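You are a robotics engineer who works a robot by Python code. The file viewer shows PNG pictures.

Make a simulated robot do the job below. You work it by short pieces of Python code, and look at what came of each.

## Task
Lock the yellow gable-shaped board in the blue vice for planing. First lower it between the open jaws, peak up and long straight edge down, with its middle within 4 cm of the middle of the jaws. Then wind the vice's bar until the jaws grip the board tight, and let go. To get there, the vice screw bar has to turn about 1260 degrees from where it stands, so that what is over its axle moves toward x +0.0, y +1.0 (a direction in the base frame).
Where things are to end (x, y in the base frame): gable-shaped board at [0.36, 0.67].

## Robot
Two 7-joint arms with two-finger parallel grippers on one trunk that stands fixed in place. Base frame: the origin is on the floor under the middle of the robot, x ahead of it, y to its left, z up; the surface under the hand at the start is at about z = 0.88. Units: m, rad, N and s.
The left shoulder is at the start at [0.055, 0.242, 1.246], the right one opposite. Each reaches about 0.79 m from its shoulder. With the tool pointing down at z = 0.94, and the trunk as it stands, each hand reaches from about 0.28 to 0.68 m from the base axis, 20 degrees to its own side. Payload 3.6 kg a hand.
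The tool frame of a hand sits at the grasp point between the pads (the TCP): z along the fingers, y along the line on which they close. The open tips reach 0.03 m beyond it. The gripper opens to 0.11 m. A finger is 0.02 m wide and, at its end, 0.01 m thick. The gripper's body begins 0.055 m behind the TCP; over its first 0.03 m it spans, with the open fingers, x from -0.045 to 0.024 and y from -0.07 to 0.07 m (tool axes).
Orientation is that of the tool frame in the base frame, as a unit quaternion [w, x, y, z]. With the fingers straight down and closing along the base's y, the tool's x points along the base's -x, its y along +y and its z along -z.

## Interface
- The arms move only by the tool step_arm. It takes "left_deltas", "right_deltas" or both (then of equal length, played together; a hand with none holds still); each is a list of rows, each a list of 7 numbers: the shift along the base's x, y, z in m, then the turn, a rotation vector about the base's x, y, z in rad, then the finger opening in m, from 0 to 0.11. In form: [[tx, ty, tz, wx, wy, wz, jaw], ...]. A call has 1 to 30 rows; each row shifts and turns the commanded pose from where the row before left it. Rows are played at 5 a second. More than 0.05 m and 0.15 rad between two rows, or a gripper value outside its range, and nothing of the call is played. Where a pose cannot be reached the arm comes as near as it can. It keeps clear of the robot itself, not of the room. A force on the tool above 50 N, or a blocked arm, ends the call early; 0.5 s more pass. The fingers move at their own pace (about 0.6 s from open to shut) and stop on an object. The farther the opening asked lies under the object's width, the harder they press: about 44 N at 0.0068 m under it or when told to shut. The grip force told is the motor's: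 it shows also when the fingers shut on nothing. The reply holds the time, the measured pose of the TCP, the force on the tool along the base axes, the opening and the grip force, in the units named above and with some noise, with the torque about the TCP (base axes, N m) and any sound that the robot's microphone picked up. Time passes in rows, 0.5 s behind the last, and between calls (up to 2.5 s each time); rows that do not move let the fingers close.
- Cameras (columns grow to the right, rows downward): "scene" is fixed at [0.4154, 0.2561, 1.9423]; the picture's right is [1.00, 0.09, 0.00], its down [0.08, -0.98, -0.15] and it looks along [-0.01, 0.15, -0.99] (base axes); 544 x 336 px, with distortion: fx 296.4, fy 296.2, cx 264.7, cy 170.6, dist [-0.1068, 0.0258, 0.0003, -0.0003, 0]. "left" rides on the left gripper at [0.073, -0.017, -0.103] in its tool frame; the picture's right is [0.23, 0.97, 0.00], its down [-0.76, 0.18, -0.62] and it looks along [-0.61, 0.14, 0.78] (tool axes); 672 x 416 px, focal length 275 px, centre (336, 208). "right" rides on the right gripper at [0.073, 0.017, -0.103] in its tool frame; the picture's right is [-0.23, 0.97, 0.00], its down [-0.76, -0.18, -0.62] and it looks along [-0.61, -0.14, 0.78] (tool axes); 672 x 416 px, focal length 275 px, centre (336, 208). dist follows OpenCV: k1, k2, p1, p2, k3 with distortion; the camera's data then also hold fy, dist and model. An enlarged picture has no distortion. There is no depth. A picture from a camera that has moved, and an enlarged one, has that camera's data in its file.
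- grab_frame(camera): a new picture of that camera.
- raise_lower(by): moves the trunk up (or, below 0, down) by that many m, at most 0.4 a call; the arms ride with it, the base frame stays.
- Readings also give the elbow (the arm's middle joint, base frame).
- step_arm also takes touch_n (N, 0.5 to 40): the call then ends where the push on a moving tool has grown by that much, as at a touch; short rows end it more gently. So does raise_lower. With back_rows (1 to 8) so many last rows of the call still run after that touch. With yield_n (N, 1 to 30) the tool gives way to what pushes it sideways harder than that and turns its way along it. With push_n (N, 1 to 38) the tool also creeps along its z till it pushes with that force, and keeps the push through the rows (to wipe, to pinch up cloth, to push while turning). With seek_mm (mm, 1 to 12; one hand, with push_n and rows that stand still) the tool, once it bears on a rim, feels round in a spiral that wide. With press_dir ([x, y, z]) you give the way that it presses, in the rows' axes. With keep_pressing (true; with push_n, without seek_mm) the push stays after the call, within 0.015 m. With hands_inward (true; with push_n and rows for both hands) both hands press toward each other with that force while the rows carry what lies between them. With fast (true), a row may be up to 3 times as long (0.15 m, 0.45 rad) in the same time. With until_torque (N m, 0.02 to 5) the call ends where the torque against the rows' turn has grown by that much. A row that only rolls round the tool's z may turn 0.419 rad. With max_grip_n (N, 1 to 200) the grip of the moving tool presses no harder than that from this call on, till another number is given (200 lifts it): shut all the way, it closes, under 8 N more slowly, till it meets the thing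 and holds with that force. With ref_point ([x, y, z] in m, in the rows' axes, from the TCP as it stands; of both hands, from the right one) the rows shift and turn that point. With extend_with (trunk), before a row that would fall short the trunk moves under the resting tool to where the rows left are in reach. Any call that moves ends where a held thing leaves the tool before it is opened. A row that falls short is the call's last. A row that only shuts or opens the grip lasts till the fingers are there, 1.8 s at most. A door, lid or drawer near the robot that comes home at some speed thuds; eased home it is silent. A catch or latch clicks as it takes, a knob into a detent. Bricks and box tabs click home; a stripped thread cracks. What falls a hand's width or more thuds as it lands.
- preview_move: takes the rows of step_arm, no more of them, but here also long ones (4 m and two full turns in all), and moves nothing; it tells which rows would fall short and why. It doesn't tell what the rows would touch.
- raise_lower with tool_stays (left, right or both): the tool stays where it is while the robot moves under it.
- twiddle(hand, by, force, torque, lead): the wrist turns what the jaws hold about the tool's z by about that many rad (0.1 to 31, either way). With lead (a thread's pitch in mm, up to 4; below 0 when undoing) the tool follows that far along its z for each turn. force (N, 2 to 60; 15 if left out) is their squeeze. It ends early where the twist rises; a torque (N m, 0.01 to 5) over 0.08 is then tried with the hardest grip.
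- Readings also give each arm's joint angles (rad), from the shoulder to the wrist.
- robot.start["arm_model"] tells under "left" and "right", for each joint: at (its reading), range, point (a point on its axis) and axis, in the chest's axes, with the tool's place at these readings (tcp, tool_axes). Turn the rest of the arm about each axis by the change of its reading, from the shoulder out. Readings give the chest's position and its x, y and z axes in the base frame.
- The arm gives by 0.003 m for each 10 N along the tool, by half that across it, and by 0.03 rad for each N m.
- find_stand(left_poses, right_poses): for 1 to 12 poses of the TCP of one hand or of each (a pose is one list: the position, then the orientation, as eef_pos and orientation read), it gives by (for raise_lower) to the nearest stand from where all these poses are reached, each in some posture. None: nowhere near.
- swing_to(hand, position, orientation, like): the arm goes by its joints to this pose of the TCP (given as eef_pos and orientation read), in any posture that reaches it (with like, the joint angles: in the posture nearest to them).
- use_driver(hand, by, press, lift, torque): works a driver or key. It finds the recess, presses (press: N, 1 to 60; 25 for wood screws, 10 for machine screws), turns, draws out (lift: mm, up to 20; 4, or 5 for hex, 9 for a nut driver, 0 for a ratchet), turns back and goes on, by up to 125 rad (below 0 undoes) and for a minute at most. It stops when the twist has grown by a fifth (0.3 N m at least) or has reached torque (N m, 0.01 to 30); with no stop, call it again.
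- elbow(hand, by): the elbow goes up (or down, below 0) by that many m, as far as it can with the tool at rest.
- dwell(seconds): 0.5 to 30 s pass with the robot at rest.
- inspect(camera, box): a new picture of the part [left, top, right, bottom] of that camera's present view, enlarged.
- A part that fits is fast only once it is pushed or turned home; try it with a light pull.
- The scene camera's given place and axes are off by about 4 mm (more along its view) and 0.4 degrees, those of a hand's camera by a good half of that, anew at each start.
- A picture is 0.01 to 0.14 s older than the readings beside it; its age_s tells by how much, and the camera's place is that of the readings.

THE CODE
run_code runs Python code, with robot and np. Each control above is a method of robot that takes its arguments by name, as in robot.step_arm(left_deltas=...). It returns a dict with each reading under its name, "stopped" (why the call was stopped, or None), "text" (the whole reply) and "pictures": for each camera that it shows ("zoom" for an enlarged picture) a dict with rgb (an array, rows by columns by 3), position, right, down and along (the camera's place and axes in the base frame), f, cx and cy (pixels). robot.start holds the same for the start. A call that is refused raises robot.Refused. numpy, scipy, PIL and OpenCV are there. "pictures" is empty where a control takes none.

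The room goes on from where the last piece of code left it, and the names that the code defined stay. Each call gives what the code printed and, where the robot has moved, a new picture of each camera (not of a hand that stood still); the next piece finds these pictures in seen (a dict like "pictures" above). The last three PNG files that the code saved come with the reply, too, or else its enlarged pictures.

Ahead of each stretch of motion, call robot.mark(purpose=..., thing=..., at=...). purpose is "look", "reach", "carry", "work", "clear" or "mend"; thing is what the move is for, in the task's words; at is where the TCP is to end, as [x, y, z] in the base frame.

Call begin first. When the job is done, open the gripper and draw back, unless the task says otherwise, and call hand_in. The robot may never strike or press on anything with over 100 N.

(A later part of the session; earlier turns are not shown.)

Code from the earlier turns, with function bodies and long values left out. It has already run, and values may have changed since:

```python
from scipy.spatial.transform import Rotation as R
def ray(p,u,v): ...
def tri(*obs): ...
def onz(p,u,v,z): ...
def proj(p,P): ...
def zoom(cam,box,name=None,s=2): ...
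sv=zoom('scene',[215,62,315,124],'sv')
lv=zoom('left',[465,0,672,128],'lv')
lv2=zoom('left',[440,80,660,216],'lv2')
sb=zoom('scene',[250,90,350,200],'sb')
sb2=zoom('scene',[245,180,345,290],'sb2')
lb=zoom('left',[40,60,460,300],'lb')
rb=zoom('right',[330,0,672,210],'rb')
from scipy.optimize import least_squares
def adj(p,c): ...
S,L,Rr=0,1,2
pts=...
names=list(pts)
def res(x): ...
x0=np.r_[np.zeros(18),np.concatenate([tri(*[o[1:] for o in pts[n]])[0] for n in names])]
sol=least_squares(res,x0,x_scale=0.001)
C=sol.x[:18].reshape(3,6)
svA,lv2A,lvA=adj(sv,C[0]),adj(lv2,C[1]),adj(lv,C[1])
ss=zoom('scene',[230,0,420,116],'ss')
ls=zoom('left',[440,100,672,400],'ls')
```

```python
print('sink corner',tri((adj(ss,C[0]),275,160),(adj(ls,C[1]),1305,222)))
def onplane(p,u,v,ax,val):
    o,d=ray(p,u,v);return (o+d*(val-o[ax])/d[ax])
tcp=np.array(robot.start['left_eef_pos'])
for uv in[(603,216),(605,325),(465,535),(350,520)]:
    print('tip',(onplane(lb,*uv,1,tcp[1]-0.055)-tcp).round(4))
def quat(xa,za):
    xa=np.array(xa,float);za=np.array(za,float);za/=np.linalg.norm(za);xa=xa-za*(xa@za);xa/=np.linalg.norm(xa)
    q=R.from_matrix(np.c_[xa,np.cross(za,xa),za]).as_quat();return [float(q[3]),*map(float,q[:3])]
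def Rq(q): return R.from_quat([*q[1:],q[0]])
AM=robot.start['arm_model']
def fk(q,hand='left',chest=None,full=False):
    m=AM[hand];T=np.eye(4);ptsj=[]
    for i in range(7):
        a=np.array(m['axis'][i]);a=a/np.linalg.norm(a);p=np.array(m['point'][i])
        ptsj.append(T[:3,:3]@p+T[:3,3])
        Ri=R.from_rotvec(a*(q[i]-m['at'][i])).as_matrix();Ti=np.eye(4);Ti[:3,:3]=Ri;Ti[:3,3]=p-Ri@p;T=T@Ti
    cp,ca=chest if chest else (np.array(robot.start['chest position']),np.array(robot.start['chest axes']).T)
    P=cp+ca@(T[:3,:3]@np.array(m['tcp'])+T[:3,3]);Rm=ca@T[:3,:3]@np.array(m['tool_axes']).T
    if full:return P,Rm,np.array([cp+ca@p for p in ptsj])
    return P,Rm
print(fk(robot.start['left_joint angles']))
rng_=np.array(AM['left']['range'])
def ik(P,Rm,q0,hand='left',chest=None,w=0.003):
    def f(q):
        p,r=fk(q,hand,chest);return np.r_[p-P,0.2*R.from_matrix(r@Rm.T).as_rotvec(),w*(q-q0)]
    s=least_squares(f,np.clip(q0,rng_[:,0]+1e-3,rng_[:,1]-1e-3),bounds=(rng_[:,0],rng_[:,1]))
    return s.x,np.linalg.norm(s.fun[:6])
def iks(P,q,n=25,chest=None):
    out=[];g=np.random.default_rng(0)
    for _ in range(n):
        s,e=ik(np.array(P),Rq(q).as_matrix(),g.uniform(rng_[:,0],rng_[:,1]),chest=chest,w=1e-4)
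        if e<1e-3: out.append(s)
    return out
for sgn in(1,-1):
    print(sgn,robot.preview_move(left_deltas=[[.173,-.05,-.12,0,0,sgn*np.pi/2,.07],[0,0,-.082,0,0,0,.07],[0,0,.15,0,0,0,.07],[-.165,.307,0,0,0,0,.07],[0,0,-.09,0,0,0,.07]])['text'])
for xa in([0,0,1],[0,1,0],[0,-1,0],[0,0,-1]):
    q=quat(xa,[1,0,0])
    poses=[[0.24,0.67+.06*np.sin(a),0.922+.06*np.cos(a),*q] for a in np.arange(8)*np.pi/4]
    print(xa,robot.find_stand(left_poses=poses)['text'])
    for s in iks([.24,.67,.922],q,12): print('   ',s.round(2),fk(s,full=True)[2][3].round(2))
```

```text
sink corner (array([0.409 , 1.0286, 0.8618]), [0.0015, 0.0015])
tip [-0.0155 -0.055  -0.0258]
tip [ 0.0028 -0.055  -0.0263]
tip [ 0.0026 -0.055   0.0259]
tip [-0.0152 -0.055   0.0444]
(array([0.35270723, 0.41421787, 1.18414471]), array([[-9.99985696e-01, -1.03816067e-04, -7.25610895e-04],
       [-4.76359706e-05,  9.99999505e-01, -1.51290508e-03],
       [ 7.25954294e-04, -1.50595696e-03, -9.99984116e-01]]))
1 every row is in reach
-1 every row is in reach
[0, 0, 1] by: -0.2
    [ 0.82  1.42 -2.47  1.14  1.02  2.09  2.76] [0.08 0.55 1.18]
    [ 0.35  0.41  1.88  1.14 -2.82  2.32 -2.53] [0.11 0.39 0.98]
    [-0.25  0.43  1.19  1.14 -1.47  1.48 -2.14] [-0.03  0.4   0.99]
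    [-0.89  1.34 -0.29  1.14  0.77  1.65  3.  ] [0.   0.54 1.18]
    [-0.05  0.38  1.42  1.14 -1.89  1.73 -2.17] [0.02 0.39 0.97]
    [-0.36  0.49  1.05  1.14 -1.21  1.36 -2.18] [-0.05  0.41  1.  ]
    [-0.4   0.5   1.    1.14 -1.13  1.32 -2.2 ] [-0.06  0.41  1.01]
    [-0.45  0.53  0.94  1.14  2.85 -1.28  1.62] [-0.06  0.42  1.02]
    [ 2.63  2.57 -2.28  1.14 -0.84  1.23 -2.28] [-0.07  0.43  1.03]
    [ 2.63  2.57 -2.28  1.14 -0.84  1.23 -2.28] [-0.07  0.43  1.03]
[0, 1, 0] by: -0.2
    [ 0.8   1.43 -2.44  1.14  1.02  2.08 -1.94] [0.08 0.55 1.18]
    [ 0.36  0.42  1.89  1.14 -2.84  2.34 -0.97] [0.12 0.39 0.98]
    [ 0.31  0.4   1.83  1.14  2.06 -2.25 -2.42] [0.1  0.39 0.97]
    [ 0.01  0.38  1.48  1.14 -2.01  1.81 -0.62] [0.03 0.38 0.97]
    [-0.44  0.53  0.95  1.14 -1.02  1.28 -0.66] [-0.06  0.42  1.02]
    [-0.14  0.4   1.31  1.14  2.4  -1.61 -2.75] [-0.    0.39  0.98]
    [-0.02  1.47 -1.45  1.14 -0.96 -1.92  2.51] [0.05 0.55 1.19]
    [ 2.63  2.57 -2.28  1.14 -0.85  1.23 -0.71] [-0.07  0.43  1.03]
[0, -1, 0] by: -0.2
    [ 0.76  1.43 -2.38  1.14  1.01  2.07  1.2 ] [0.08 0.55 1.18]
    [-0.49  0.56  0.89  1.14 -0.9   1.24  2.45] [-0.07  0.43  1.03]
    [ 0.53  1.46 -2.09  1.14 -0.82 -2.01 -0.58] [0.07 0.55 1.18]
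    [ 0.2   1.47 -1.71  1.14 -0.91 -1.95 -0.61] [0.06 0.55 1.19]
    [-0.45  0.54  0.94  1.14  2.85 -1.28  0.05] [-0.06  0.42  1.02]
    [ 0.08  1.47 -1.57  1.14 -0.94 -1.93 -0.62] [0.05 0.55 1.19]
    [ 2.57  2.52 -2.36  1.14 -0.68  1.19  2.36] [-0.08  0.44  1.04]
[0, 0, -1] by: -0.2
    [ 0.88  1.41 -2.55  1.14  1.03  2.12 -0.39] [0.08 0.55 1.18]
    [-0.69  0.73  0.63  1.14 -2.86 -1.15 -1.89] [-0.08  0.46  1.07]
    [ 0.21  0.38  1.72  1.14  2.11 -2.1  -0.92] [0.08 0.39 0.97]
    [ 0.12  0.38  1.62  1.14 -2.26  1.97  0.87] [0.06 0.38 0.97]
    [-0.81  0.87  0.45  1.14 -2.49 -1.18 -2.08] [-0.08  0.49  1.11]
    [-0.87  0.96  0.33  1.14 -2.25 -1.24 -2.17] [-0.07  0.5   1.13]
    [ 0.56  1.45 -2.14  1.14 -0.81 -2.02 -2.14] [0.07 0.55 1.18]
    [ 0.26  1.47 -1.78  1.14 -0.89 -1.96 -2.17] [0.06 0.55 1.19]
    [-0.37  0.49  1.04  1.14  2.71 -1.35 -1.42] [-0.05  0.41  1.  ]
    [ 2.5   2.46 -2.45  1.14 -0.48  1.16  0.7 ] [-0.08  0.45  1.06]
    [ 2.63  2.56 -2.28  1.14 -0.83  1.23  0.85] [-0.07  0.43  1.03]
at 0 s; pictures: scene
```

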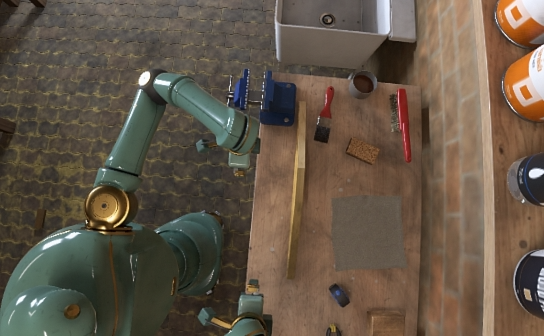

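```python
for uv in[(1288,367),(1240,455)]:
    print('tip+',(onplane(lb,*uv,1,tcp[1]+0.055)-tcp).round(4))
from scipy.spatial.transform import Slerp
R0=Rq([0,0,1,0])
for sgn in(1,-1):
    Rg=R.from_rotvec([0,0,sgn*np.pi/2])*R0
    Rc=R.from_rotvec([0,-np.pi/2,0])*Rg
    wp=[(tcp,R0),([.526,.362,1.06],Rg),([.526,.362,.98],Rg),([.526,.362,1.13],Rg),([.36,.67,1.13],Rg),([.36,.67,1.04],Rg),([.35,.67,1.1],Rg),([.22,.67,1.02],Rc)]
    q=np.array(robot.start['left_joint angles'])
    for (p0,r0),(p1,r1) in zip(wp[:-1],wp[1:]):
        sl=Slerp([0,1],R.concatenate([r0,r1]));em=0
        for t in np.linspace(0,1,11)[1:]:
            q,e=ik(np.array(p0)*(1-t)+np.array(p1)*t,sl(t).as_matrix(),q);em=max(em,e)
        print(sgn,p1,q.round(2),round(em,4),fk(q,full=True)[2][3].round(2))
    print(robot.preview_move(left_deltas=[[.173,-.05,-.12,0,0,sgn*np.pi/2,.07],[0,0,-.082,0,0,0,.07],[0,0,.15,0,0,0,.07],[-.165,.307,0,0,0,0,.07],[0,0,-.09,0,0,0,.07],[0,0,.06,0,0,0,.07],[-.14,0,-.08,0,-np.pi/2,0,.07],[.015,0,-.045,0,0,0,.0],[0,.039,-.016,0,0,0,0],[0,.016,-.039,0,0,0,0],[0,-.016,-.039,0,0,0,0],[0,-.039,-.016,0,0,0,0],[0,-.055,.055,0,0,0,0]])['text'])
```

```text
tip+ [-0.0152  0.055  -0.0261]
tip+ [ 0.0031  0.055  -0.0263]
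1 [0.526, 0.362, 1.06] [ 1.42  0.91 -1.17  1.46  2.16 -2.18  2.84] 0.0 [0.26 0.47 1.2 ]
1 [0.526, 0.362, 0.98] [ 1.23  0.89 -1.14  1.43  1.94 -1.97  2.69] 0.0 [0.26 0.47 1.17]
1 [0.526, 0.362, 1.13] [ 1.61  0.91 -1.24  1.43  2.36 -2.35  2.95] 0.0 [0.27 0.47 1.24]
1 [0.36, 0.67, 1.13] [ 1.47  1.5  -1.09  1.19  2.3  -2.31  2.09] 0.0 [0.1  0.55 1.25]
1 [0.36, 0.67, 1.04] [ 1.28  1.53 -1.22  1.22  2.16 -1.86  1.85] 0.0 [0.1  0.55 1.24]
1 [0.35, 0.67, 1.1] [ 1.38  1.56 -1.13  1.25  2.25 -2.13  1.99] 0.0 [0.09 0.55 1.25]
1 [0.22, 0.67, 1.02] [ 2.43  2.57 -2.06  1.45  2.86 -1.12  0.22] 0.0094 [-0.12  0.43  1.07]
left hand would fall short: row 7, 8, 12, 13 (row 7: joint 2, 5 at its end (1 is at the shoulder); short by 0.006 m and 0.052 rad; another posture of the arm reaches the last pose; with extend_with the robot looks for a place from which the rows are in reach)
-1 [0.526, 0.362, 1.06] [ 1.07  0.71 -0.54  1.46  2.29 -2.86  0.1 ] 0.0 [0.27 0.43 1.13]
-1 [0.526, 0.362, 0.98] [ 0.82  0.49 -0.22  1.43  1.88 -2.86 -0.13] 0.0 [0.26 0.38 1.06]
-1 [0.526, 0.362, 1.13] [ 1.36  0.81 -0.81  1.43  2.52 -2.83  0.16] 0.0 [0.28 0.45 1.19]
-1 [0.36, 0.67, 1.13] [ 0.77  1.3  -0.03  1.19  2.37 -2.86 -0.68] 0.0 [0.13 0.54 1.2 ]
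-1 [0.36, 0.67, 1.04] [ 0.54  1.01  0.38  1.22  1.97 -2.86 -0.84] 0.0 [0.15 0.51 1.11]
-1 [0.35, 0.67, 1.1] [ 0.52  1.24  0.21  1.25  2.27 -2.81 -0.74] 0.0 [0.12 0.54 1.17]
-1 [0.22, 0.67, 1.02] [ 0.51  0.47  1.94  1.47  2.36 -2.82 -1.7 ] 0.0001 [0.15 0.41 1.  ]
every row is in reach
at 0 s; pictures: scene
```

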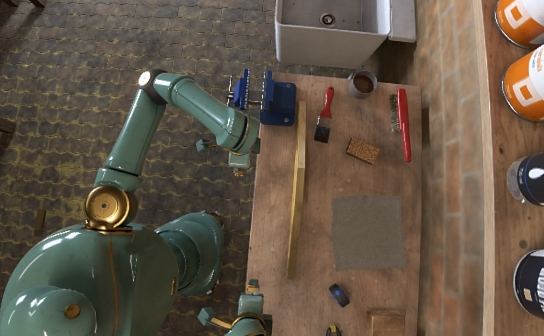

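```python
cmdP=np.array(robot.start['left_eef_pos']);cmdR=Rq(robot.start['left_orientation']);cmdJ=0.11
def show(r):
    print('t',r['time'],'stopped',r['stopped'],'pos',r['left_eef_pos'],'q',r['left_orientation'],'F',r['left_ft_force'],'T',r['left_torque'],'w',r['left_gripper_width'],r['left_grasp_force'],'j',r['left_joint angles'],'elbow',r['left_elbow'],'chest',r['chest position'])
def bez(ctrl,t):
    c=[np.array(x,float) for x in ctrl]
    while len(c)>1:c=[a*(1-t)+b*t for a,b in zip(c[:-1],c[1:])]
    return c[0]
def ease(t): return 0.5-0.5*np.cos(np.pi*np.clip(t,0,1))
def torows(Ps,Rs,Js):
    rows=[];p,r=cmdP,cmdR
    for P,Rn,J in zip(Ps,Rs,Js):
        rows.append([*map(float,np.array(P)-p),*map(float,(Rn*r.inv()).as_rotvec()),float(J)]);p,r=np.array(P),Rn
    return rows
def curve(ctrl,Rend,jaw,n):
    dense=np.array([bez([cmdP,*ctrl],t) for t in np.linspace(0,1,300)]);s=np.r_[0,np.cumsum(np.linalg.norm(np.diff(dense,axis=0),axis=1))]
    ts=ease(np.arange(1,n+1)/n);sl=Slerp([0,1],R.concatenate([cmdR,Rend]))
    return [np.array([np.interp(t*s[-1],s,dense[:,k]) for k in range(3)]) for t in ts],[sl(t) for t in ts],[cmdJ+(jaw-cmdJ)*t for t in ts]
def play(Ps,Rs,Js,**kw):
    global cmdP,cmdR,cmdJ,last
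    last=robot.step_arm(left_deltas=torows(Ps,Rs,Js),**kw)
    cmdP,cmdR,cmdJ=np.array(Ps[-1]),Rs[-1],Js[-1]
    if last['stopped']: cmdP=np.array(last['left_eef_pos'])
    show(last);return last
Rg=Rq(quat([0,1,0],[0,0,-1]))
robot.mark(purpose='reach',thing='gable-shaped board',at=[0.526,0.357,0.979])
r=play(*curve([[.45,.38,1.17],[.526,.357,1.12],[.526,.357,1.025]],Rg,0.065,18))
```

```text
t 4.5 stopped None pos [0.5269, 0.3595, 1.0246] q [0.0, 0.707, 0.707, 0.001] F [-0.1, -0.6, 0.5] T [0.04, 0.0, 0.01] w 0.0658 0.1 j [1.117, 0.815, -0.789, 1.47, 2.04, -2.374, -0.236] elbow [0.2592, 0.4547, 1.1435] chest [0.0359, 0.0013, 1.2481]
at 4 s; pictures: scene, left
```

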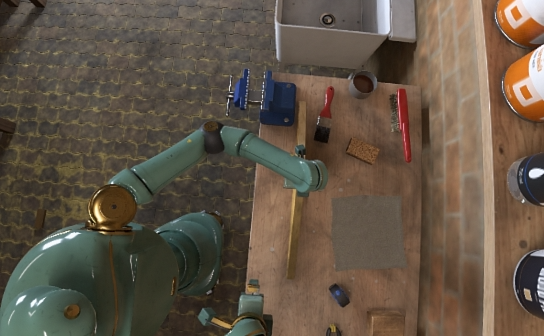

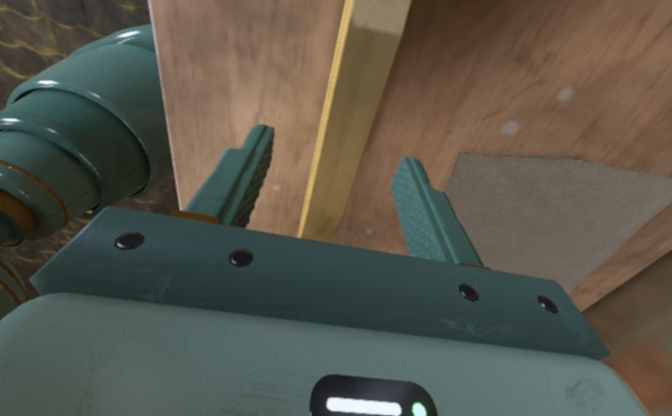

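```python
l2=zoom('left',[200,0,520,240],'l2')
sv2=zoom('scene',[215,62,315,124],'sv2')
for n in('b_tf_n','b_tf_f','b_tn_n'):
    print(n,proj(l2,sol.x[18:].reshape(-1,3)[names.index(n)]))
print(l2['position'])
```

```text
b_tf_n [603.08283058 120.88299575]
b_tf_f [783.47315595 150.2682257 ]
b_tn_n [472.66918986 740.28523101]
[0.5079 0.4314 1.1275]
at 4 s; pictures: l2.png, sv2.png
```

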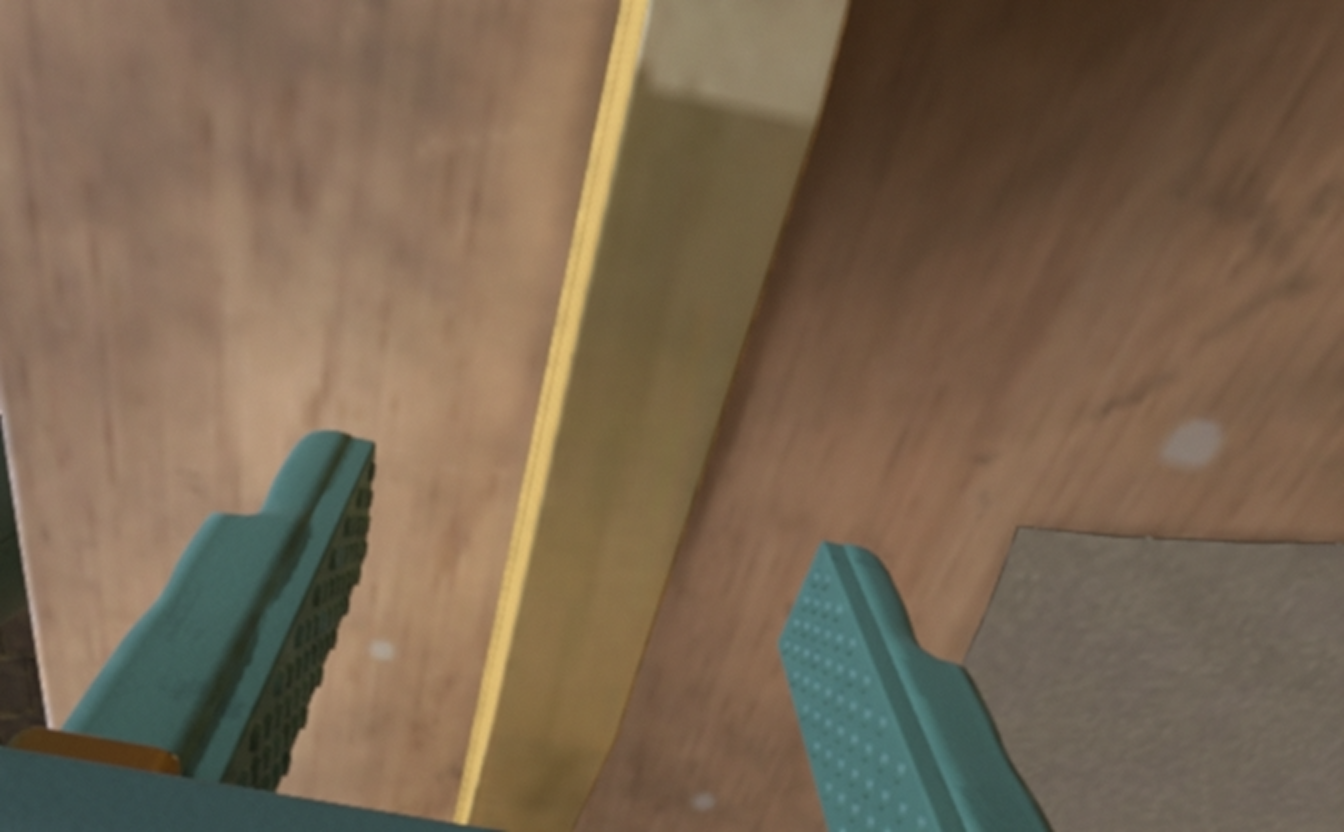

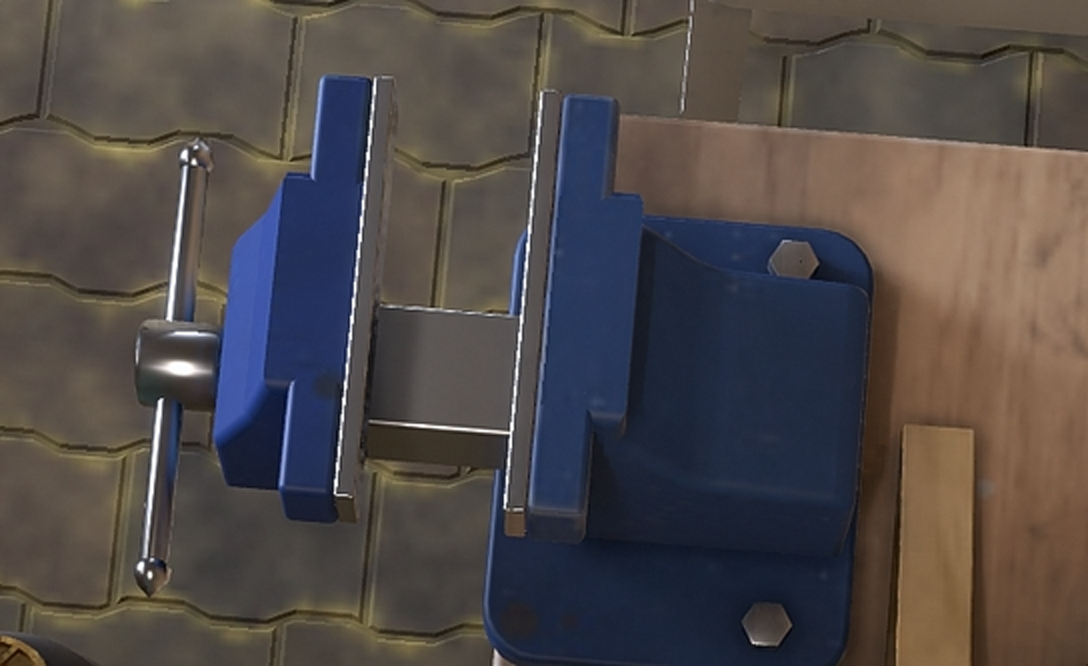

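```python
print(onz(l2,634,88,.978),onz(l2,815,125,.978),onz(l2,614,745,.978),onz(l2,493,715,.978))
def adj(p,c):
    B=np.c_[p['right'],p['down'],p['along']]
    q=dict(p);Rm=R.from_rotvec(B@c[3:]).as_matrix()
    q['position']=np.array(p['position'])+B@c[:3]
    for k in('right','down','along'): q[k]=Rm@np.array(p[k])
    return q
pts['b_tf_n'].append((L,l2,634,88));pts['b_tf_f'].append((L,l2,815,125))
pts['spot2'].append((L,l2,382,650));pts['spot3'].append((L,l2,1192,444))
pts['knob_near']=[(S,sv2,152,574),(L,lv,366,103)]
pts['paper']=[(S,sb2,755,107),(Rr,rb,738,610),(L,l2,1018,528)]
def BA():
    global names,sol,C,PT
    names=list(pts)
    x0=np.r_[np.zeros(18),np.concatenate([tri(*[o[1:] for o in pts[n]])[0] for n in names])]
    sol=least_squares(res,x0,x_scale=0.001,loss='soft_l1');C=sol.x[:18].reshape(3,6);print(C.round(4),sol.cost)
    PT=dict(zip(names,sol.x[18:].reshape(-1,3)))
    for n,P in PT.items():print(n,P.round(4))
BA()
```

```text
[0.5169 0.42   0.978 ] [0.5416 0.4215 0.978 ] [0.5417 0.3103 0.978 ] [0.5162 0.3125 0.978 ]
[[ 0.0016  0.0018 -0.0015 -0.0053  0.005   0.0006]
 [-0.0008  0.0025  0.0026 -0.001   0.0004 -0.0039]
 [ 0.0003  0.0002 -0.0004 -0.0002  0.0004  0.0024]] 7.049848199991245
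fj_near [0.3814 0.5984 1.0047]
fj_far [0.3812 0.7401 1.005 ]
fj_nb [0.3812 0.5979 0.9828]
mj_near [0.3332 0.5991 1.0045]
mj_on [0.3274 0.5987 1.0047]
mj_far [0.3327 0.7404 1.0048]
knob_far [0.2599 0.7463 0.9259]
b_tf_n [0.5167 0.4162 0.9787]
b_tf_f [0.5413 0.4178 0.9778]
b_tn_n [0.5159 0.3063 0.9795]
b_e_n [0.5173 0.0389 0.885 ]
b_e_f [0.5418 0.039  0.8868]
spot [0.4585 0.1349 0.8794]
spot2 [0.4837 0.2479 0.8796]
spot3 [0.6899 0.3656 0.8792]
knob_near [0.2601 0.5937 0.9264]
paper [0.6559 0.3327 0.8805]
at 4 s; pictures: none, as the robot has not moved
```

```python
robot.mark(purpose='reach',thing='gable-shaped board',at=[0.529,0.357,0.979])
Ps,Rs,Js=curve([[.529,.356,1.0],[.529,.356,.9795]],Rg,0.045,6)
r=play(Ps+[Ps[-1]]*2,Rs+[Rg]*2,Js+[0.03,0.0])
l3=zoom('left',[180,0,520,260],'l3')
```

```text
t 6.8 stopped None pos [0.528, 0.3556, 0.9802] q [0.001, 0.708, 0.706, 0.0] F [1.8, 0.4, 1.5] T [-0.04, -0.11, 0.0] w 0.026 44.5 j [1.002, 0.757, -0.719, 1.426, 1.874, -2.286, -0.344] elbow [0.2585, 0.4416, 1.1154] chest [0.0359, 0.0013, 1.2483]
at 7 s; pictures: scene, left, l3.png
```

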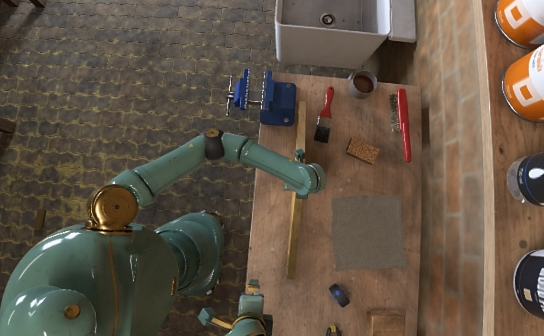

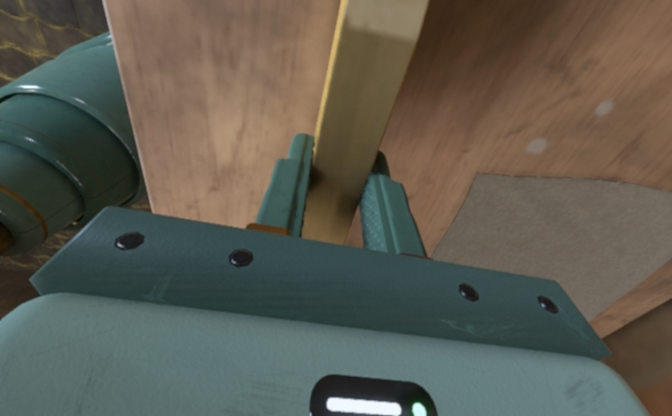

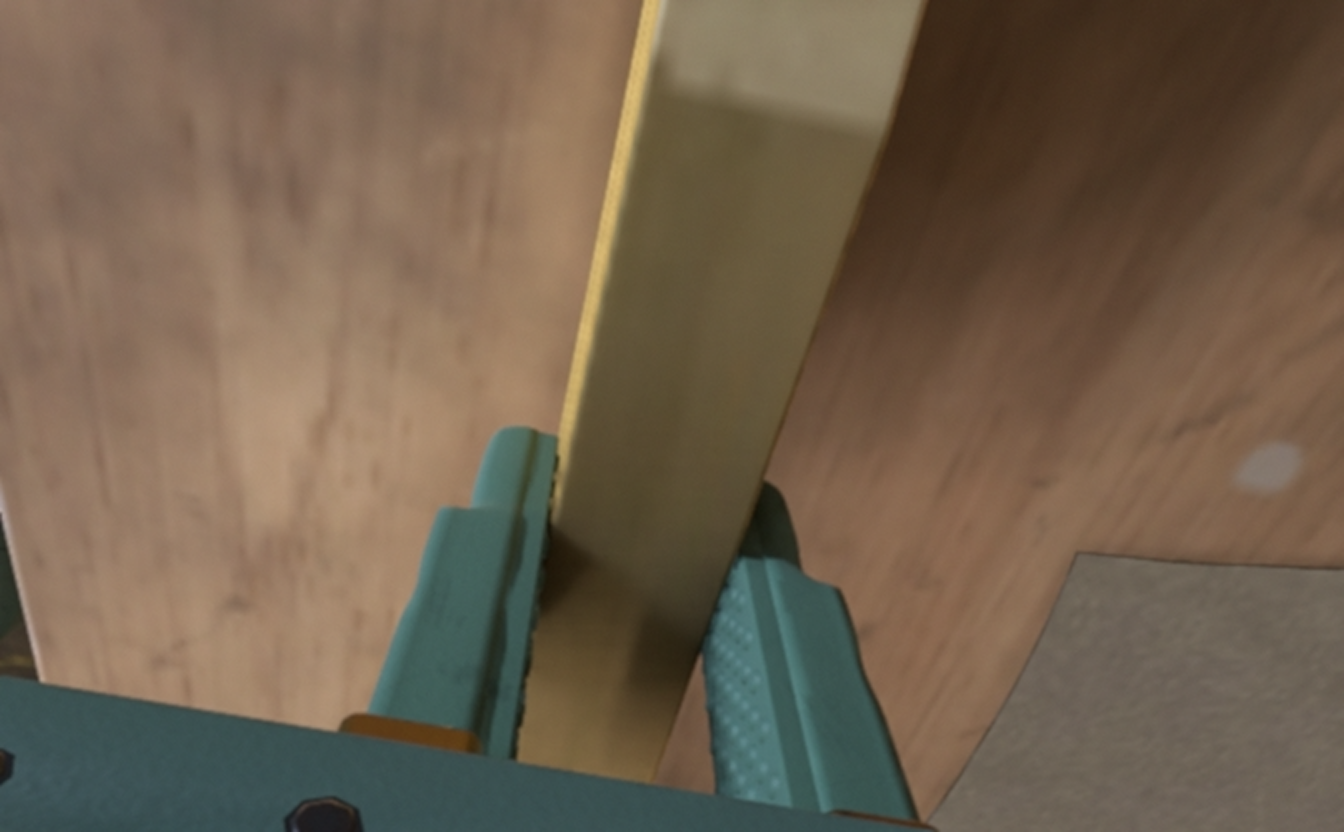

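```python
Ps,Rs,Js=curve([[.529,.356,1.10],[.535,.37,1.17],[.535,.46,1.19],[.40,.62,1.18],[.355,.664,1.175],[.355,.664,1.13]],Rg,0.0,26)
print(np.array(Ps).round(3))
pv=robot.preview_move(left_deltas=torows(Ps,Rs,Js))['text'];print(pv)
ok=all(p[2]-.1>1.025 for p in Ps if p[0]<.518)
if ok and 'every row' in pv:
    robot.mark(purpose='carry',thing='gable-shaped board',at=[0.352,0.664,1.042])
    r=play(Ps,Rs,Js)
    sv3=zoom('scene',[160,0,360,200],'sv3')
    l4=zoom('left',[130,0,550,260],'l4')
```

```text
[[0.529 0.356 0.981]
 [0.529 0.356 0.987]
 [0.529 0.356 0.996]
 [0.529 0.356 1.008]
 [0.529 0.357 1.024]
 [0.529 0.359 1.043]
 [0.53  0.363 1.064]
 [0.529 0.37  1.087]
 [0.527 0.381 1.11 ]
 [0.522 0.399 1.131]
 [0.514 0.422 1.147]
 [0.503 0.447 1.159]
 [0.49  0.474 1.166]
 [0.476 0.5   1.171]
 [0.46  0.526 1.174]
 [0.444 0.55  1.175]
 [0.429 0.573 1.174]
 [0.413 0.594 1.173]
 [0.399 0.613 1.17 ]
 [0.385 0.63  1.166]
 [0.374 0.643 1.161]
 [0.364 0.654 1.154]
 [0.358 0.661 1.146]
 [0.356 0.663 1.137]
 [0.355 0.664 1.132]
 [0.355 0.664 1.13 ]]
every row is in reach
t 12.5 stopped None pos [0.354, 0.6655, 1.1311] q [0.001, 0.708, 0.706, -0.004] F [0.4, 0.4, -4.9] T [-0.03, 0.0, -0.01] w 0.026 44.0 j [1.491, 1.529, -1.122, 1.234, 2.318, -2.304, -1.038] elbow [0.0948, 0.5515, 1.2504] chest [0.0365, 0.0011, 1.2481]
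at 12 s; pictures: scene, left, sv3.png, l4.png
```

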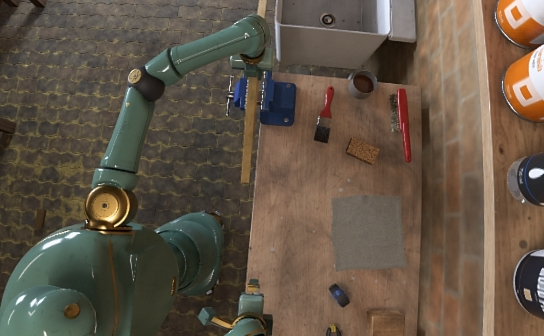

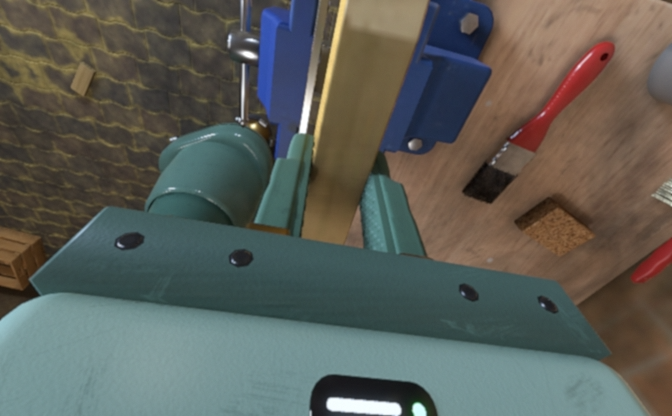

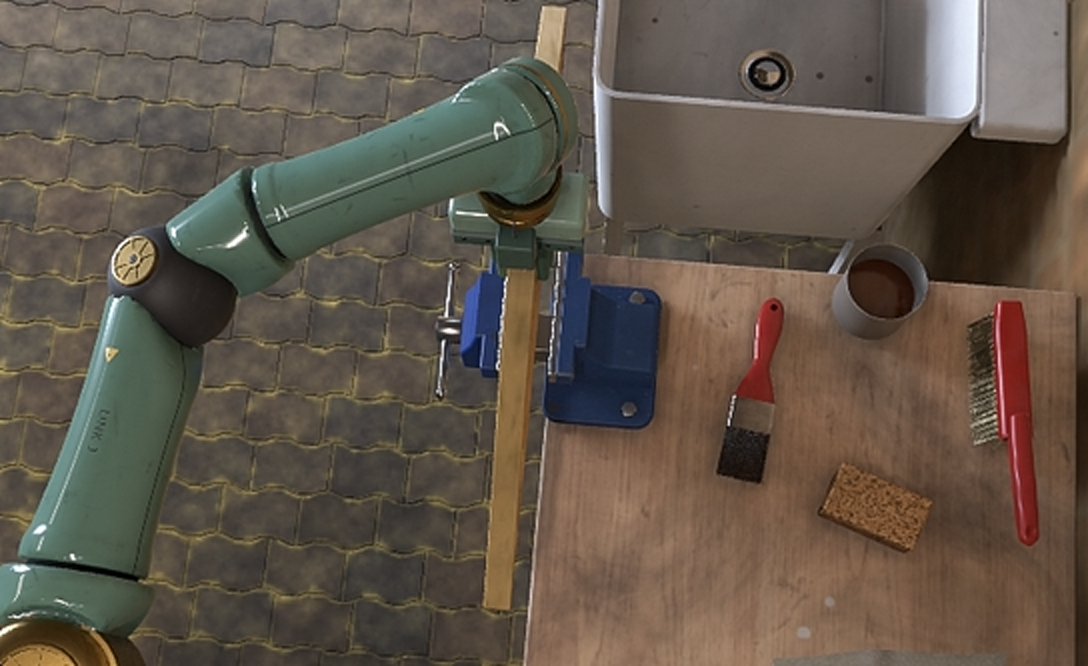

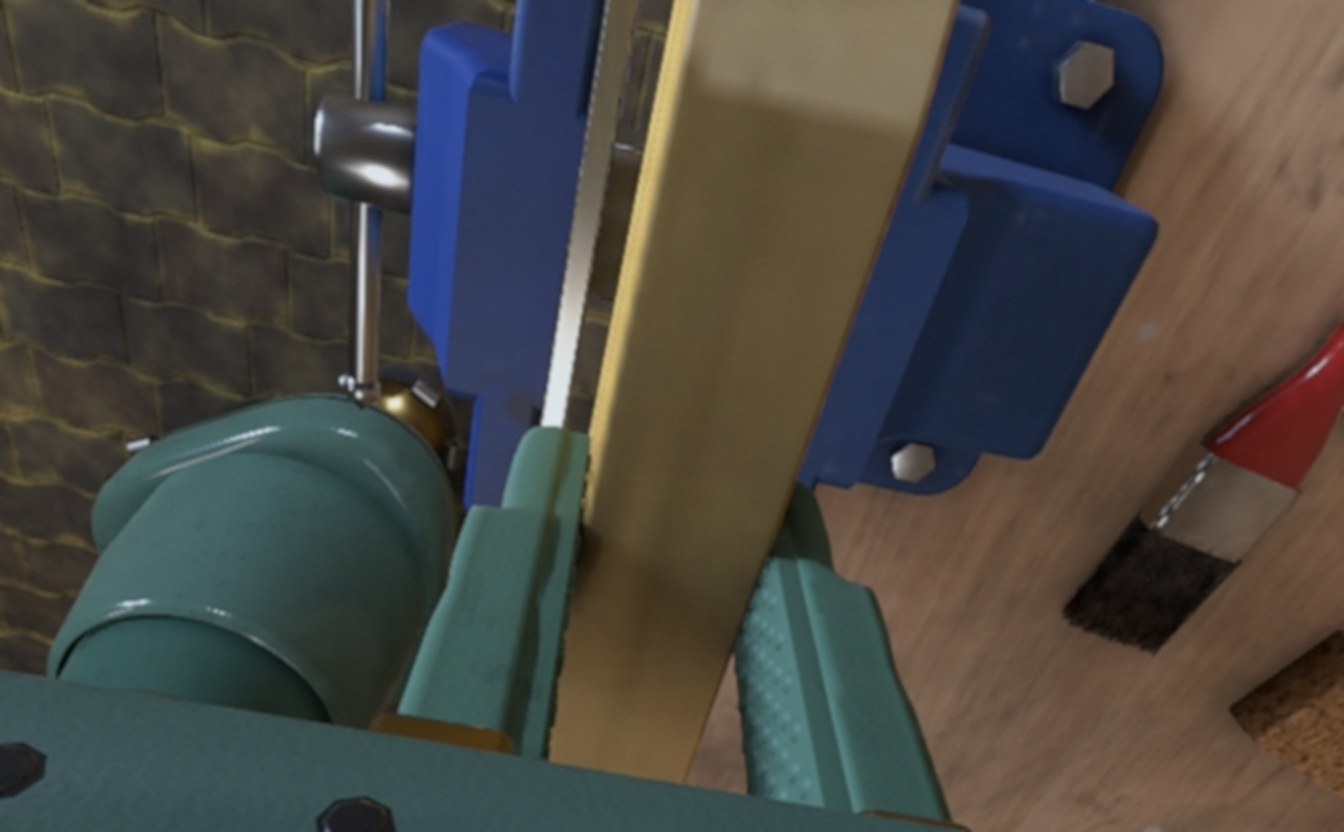

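```python
pts['b_tf_n'].append((L,l3,652,84));pts['b_tf_f'].append((L,l3,888,134))
pts['spot3'].append((L,l3,1270,467));pts['paper'].append((L,l3,1077,553))
pts['knob_near'].append((L,l4,366,389))
pts['bolt1']=[(S,sv2,795,258),(L,l4,1088,72)]
pts['bolt2']=[(S,sv2,767,622),(L,l4,913,462)]
pts['mjc1']=[(S,sv2,267,380),(L,lv,715,555),(L,l4,445,390)]
pts['mjc2']=[(S,sv2,286,173),(L,lv,1090,664),(L,l4,470,85)]
BA()
l4A=adj(l4,C[1]);sv3A=adj(sv3,C[0]);svA=adj(sv2,C[0]);lv2A=adj(lv2,C[1])
print('mov jaw inner edge',onz(l4A,636,2,1.005),onz(l4A,563,420,1.005))
for z in(.935,.94,.945):print('slide',z,onz(l4A,627,148,z),onz(l4A,600,300,z),onz(svA,446,311,z),onz(svA,435,427,z),onz(lv2A,612,330,z),onz(lv2A,440,283,z))
print('hub',onz(l4A,368,152,.925),onz(l4A,414,158,.925),onz(l4A,316,147,.925))
print('board ends',onz(sv3A,497,609,1.035),onz(sv3A,554,7,1.035))
print('board corner',onz(l4A,676,84,1.129),onz(l4A,917,134,1.129))
```

```text
[[ 0.0012  0.0019 -0.0011 -0.0052  0.0055 -0.0005]
 [-0.0009  0.0034  0.0034  0.0019  0.0014 -0.0048]
 [ 0.0004  0.0002 -0.0004 -0.0008  0.0009  0.002 ]] 24.9496487301937
fj_near [0.3814 0.5983 1.0046]
fj_far [0.3811 0.7401 1.0046]
fj_nb [0.3812 0.5978 0.9826]
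mj_near [0.3333 0.5988 1.0047]
mj_on [0.3274 0.5984 1.0049]
mj_far [0.3326 0.7402 1.0046]
knob_far [0.2597 0.746  0.9259]
b_tf_n [0.5165 0.4164 0.9787]
b_tf_f [0.5412 0.4179 0.9779]
b_tn_n [0.5162 0.3067 0.9792]
b_e_n [0.5179 0.0391 0.8843]
b_e_f [0.5424 0.0392 0.886 ]
spot [0.4589 0.1351 0.8789]
spot2 [0.484  0.248  0.8798]
spot3 [0.6901 0.3659 0.8795]
knob_near [0.26   0.5937 0.926 ]
paper [0.6562 0.333  0.8807]
bolt1 [0.4724 0.7384 0.901 ]
bolt2 [0.4723 0.6031 0.9014]
mjc1 [0.3015 0.6348 1.0056]
mjc2 [0.3014 0.7042 1.0039]
mov jaw inner edge [0.3332 0.7266 1.005 ] [0.3332 0.6336 1.005 ]
slide 0.935 [0.3365 0.6901 0.935 ] [0.3369 0.6459 0.935 ] [0.3523 0.6928 0.935 ] [0.3523 0.6509 0.935 ] [0.368  0.6959 0.935 ] [0.3675 0.6529 0.935 ]
slide 0.94 [0.3365 0.6908 0.94  ] [0.3369 0.6474 0.94  ] [0.3526 0.6906 0.94  ] [0.3526 0.6489 0.94  ] [0.3668 0.6917 0.94  ] [0.3663 0.6492 0.94  ]
slide 0.945 [0.3365 0.6915 0.945 ] [0.3369 0.6489 0.945 ] [0.3529 0.6885 0.945 ] [0.3529 0.647  0.945 ] [0.3657 0.6874 0.945 ] [0.3651 0.6455 0.945 ]
hub [0.2596 0.6693 0.925 ] [0.2734 0.6709 0.925 ] [0.2441 0.667  0.925 ]
board ends [0.3527 0.3467 1.035 ] [0.3522 0.995  1.035 ]
board corner [0.3408 0.7253 1.129 ] [0.3657 0.7268 1.129 ]
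at 12 s; pictures: none, as the robot has not moved
```

```python
robot.mark(purpose='carry',thing='gable-shaped board',at=[0.352,0.663,1.040])
r=play(*curve([[.355,.663,1.08],[.353,.6625,1.049]],Rg,0.0,9))
if not r['stopped'] and r['left_ft_force'][2]<-2:
    Ps=[np.array([.3525,.6625,1.049-.002*i]) for i in range(1,9)]
    r=play(Ps,[Rg]*8,[0.0]*8,touch_n=4)
print(r['text'])
l5=zoom('left',[130,0,550,260],'l5')
```

```text
t 14.7 stopped None pos [0.3517, 0.6635, 1.05] q [0.001, 0.708, 0.706, -0.004] F [0.2, 0.3, -4.7] T [-0.03, -0.02, -0.01] w 0.026 43.7 j [1.314, 1.571, -1.236, 1.281, 2.182, -1.888, -1.257] elbow [0.0832, 0.5547, 1.2453] chest [0.0364, 0.0012, 1.2481]
t 16.3 stopped stopped in row 6 (left hand): the force on the tool changed by as much as was asked; the commanded pose now lies on the row's line, as far along as the tool got pos [0.3528, 0.6633, 1.0433] q [0.001, 0.708, 0.706, -0.002] F [0.1, -0.5, -3.9] T [-0.04, -0.07, 0.01] w 0.026 44.2 j [1.297, 1.573, -1.244, 1.285, 2.173, -1.854, -1.272] elbow [0.0832, 0.5547, 1.2453] chest [0.0363, 0.0008, 1.248]
time: 16.3
left_eef_pos: [0.3528, 0.6633, 1.0433]
left_orientation: [0.001, 0.708, 0.706, -0.002]
left_ft_force: [0.1, -0.5, -3.9]
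left_torque: [-0.04, -0.07, 0.01]
left_gripper_width: 0.026
left_grasp_force: 44.2
left_joint angles: [1.297, 1.573, -1.244, 1.285, 2.173, -1.854, -1.272]
left_elbow: [0.0832, 0.5547, 1.2453]
right_eef_pos: [0.4095, 0.0356, 1.2502]
right_orientation: [0.0, -0.001, 1.0, -0.001]
right_ft_force: [0.2, 0.4, -0.2]
right_torque: [0.0, 0.01, 0.02]
right_gripper_width: 0.1101
right_grasp_force: 0.0
right_joint angles: [2.285, 0.079, -1.724, 1.44, -1.562, 1.906, -2.442]
right_elbow: [0.3133, -0.2367, 1.4281]
left joints allow a turn about the tool's z of: [1.745, -4.189]
trunk travel left (down, up): [-0.362, 0.401]
chest position: [0.0363, 0.0008, 1.248]
chest axes: [[0.9952, -0.0001, -0.0983], [0.0001, 1.0, -0.0004], [0.0983, 0.0004, 0.9952]]
stopped in row 6 (left hand): the force on the tool changed by as much as was asked; the commanded pose now lies on the row's line, as far along as the tool got
at 16 s; pictures: scene, left, l5.png
```

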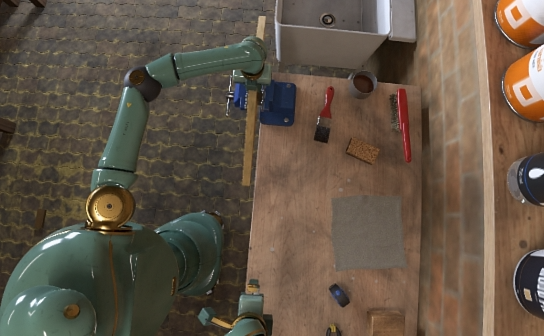

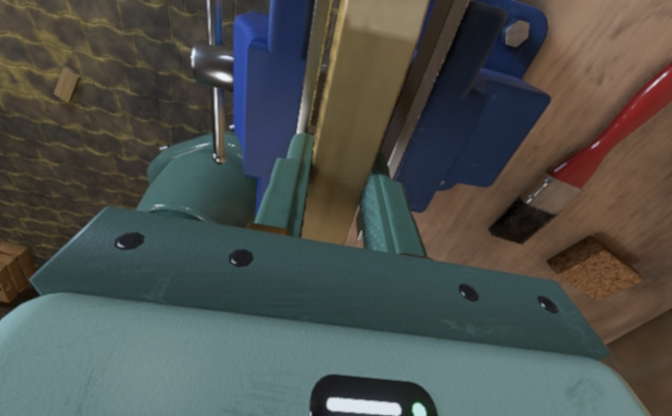

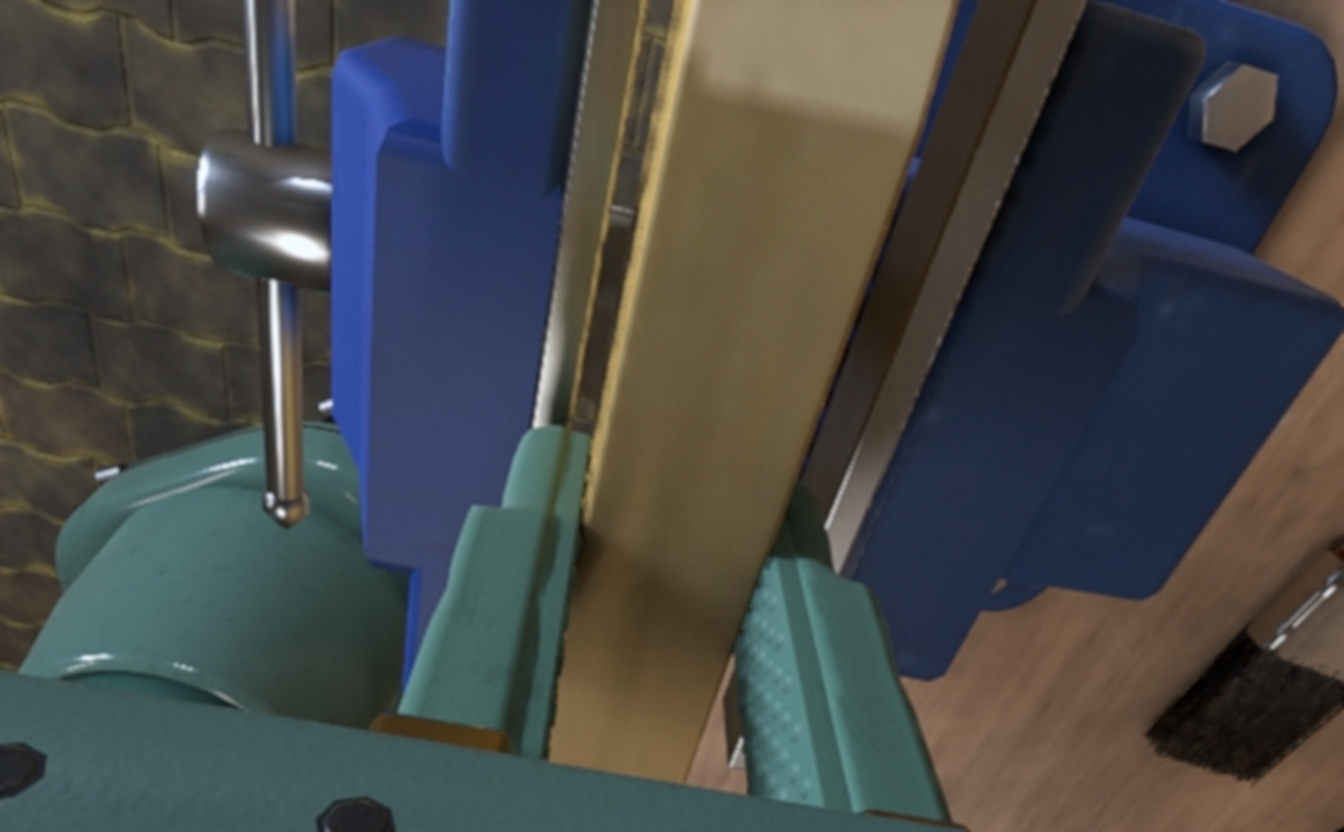

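```python
robot.mark(purpose='carry',thing='gable-shaped board',at=[0.3528,0.6633,1.0415])
r=play([cmdP+[0,0,-.0016]],[Rg],[0.0])
if r['left_ft_force'][2]>-2:
    robot.mark(purpose='clear',thing='gable-shaped board',at=[0.3528,0.6633,1.0415])
    r=play([cmdP]*3,[Rg]*3,[0.026,0.034,0.044])
l6=zoom('left',[130,0,550,260],'l6')
sv4=zoom('scene',[160,0,360,200],'sv4')
```

```text
t 16.8 stopped None pos [0.353, 0.6632, 1.0433] q [0.0, 0.707, 0.707, -0.003] F [0.6, -0.7, 0.8] T [-0.08, 0.08, 0.03] w 0.026 43.8 j [1.297, 1.569, -1.243, 1.279, 2.171, -1.855, -1.272] elbow [0.086, 0.5562, 1.2448] chest [0.0347, 0.0008, 1.2487]
t 18.3 stopped None pos [0.3532, 0.6651, 1.0442] q [0.0, 0.707, 0.707, -0.004] F [-0.2, 0.0, 0.3] T [-0.02, 0.0, 0.01] w 0.0439 0.1 j [1.297, 1.566, -1.241, 1.274, 2.175, -1.859, -1.274] elbow [0.0839, 0.5527, 1.2467] chest [0.035, 0.0013, 1.2486]
at 18 s; pictures: scene, left, l6.png, sv4.png
```

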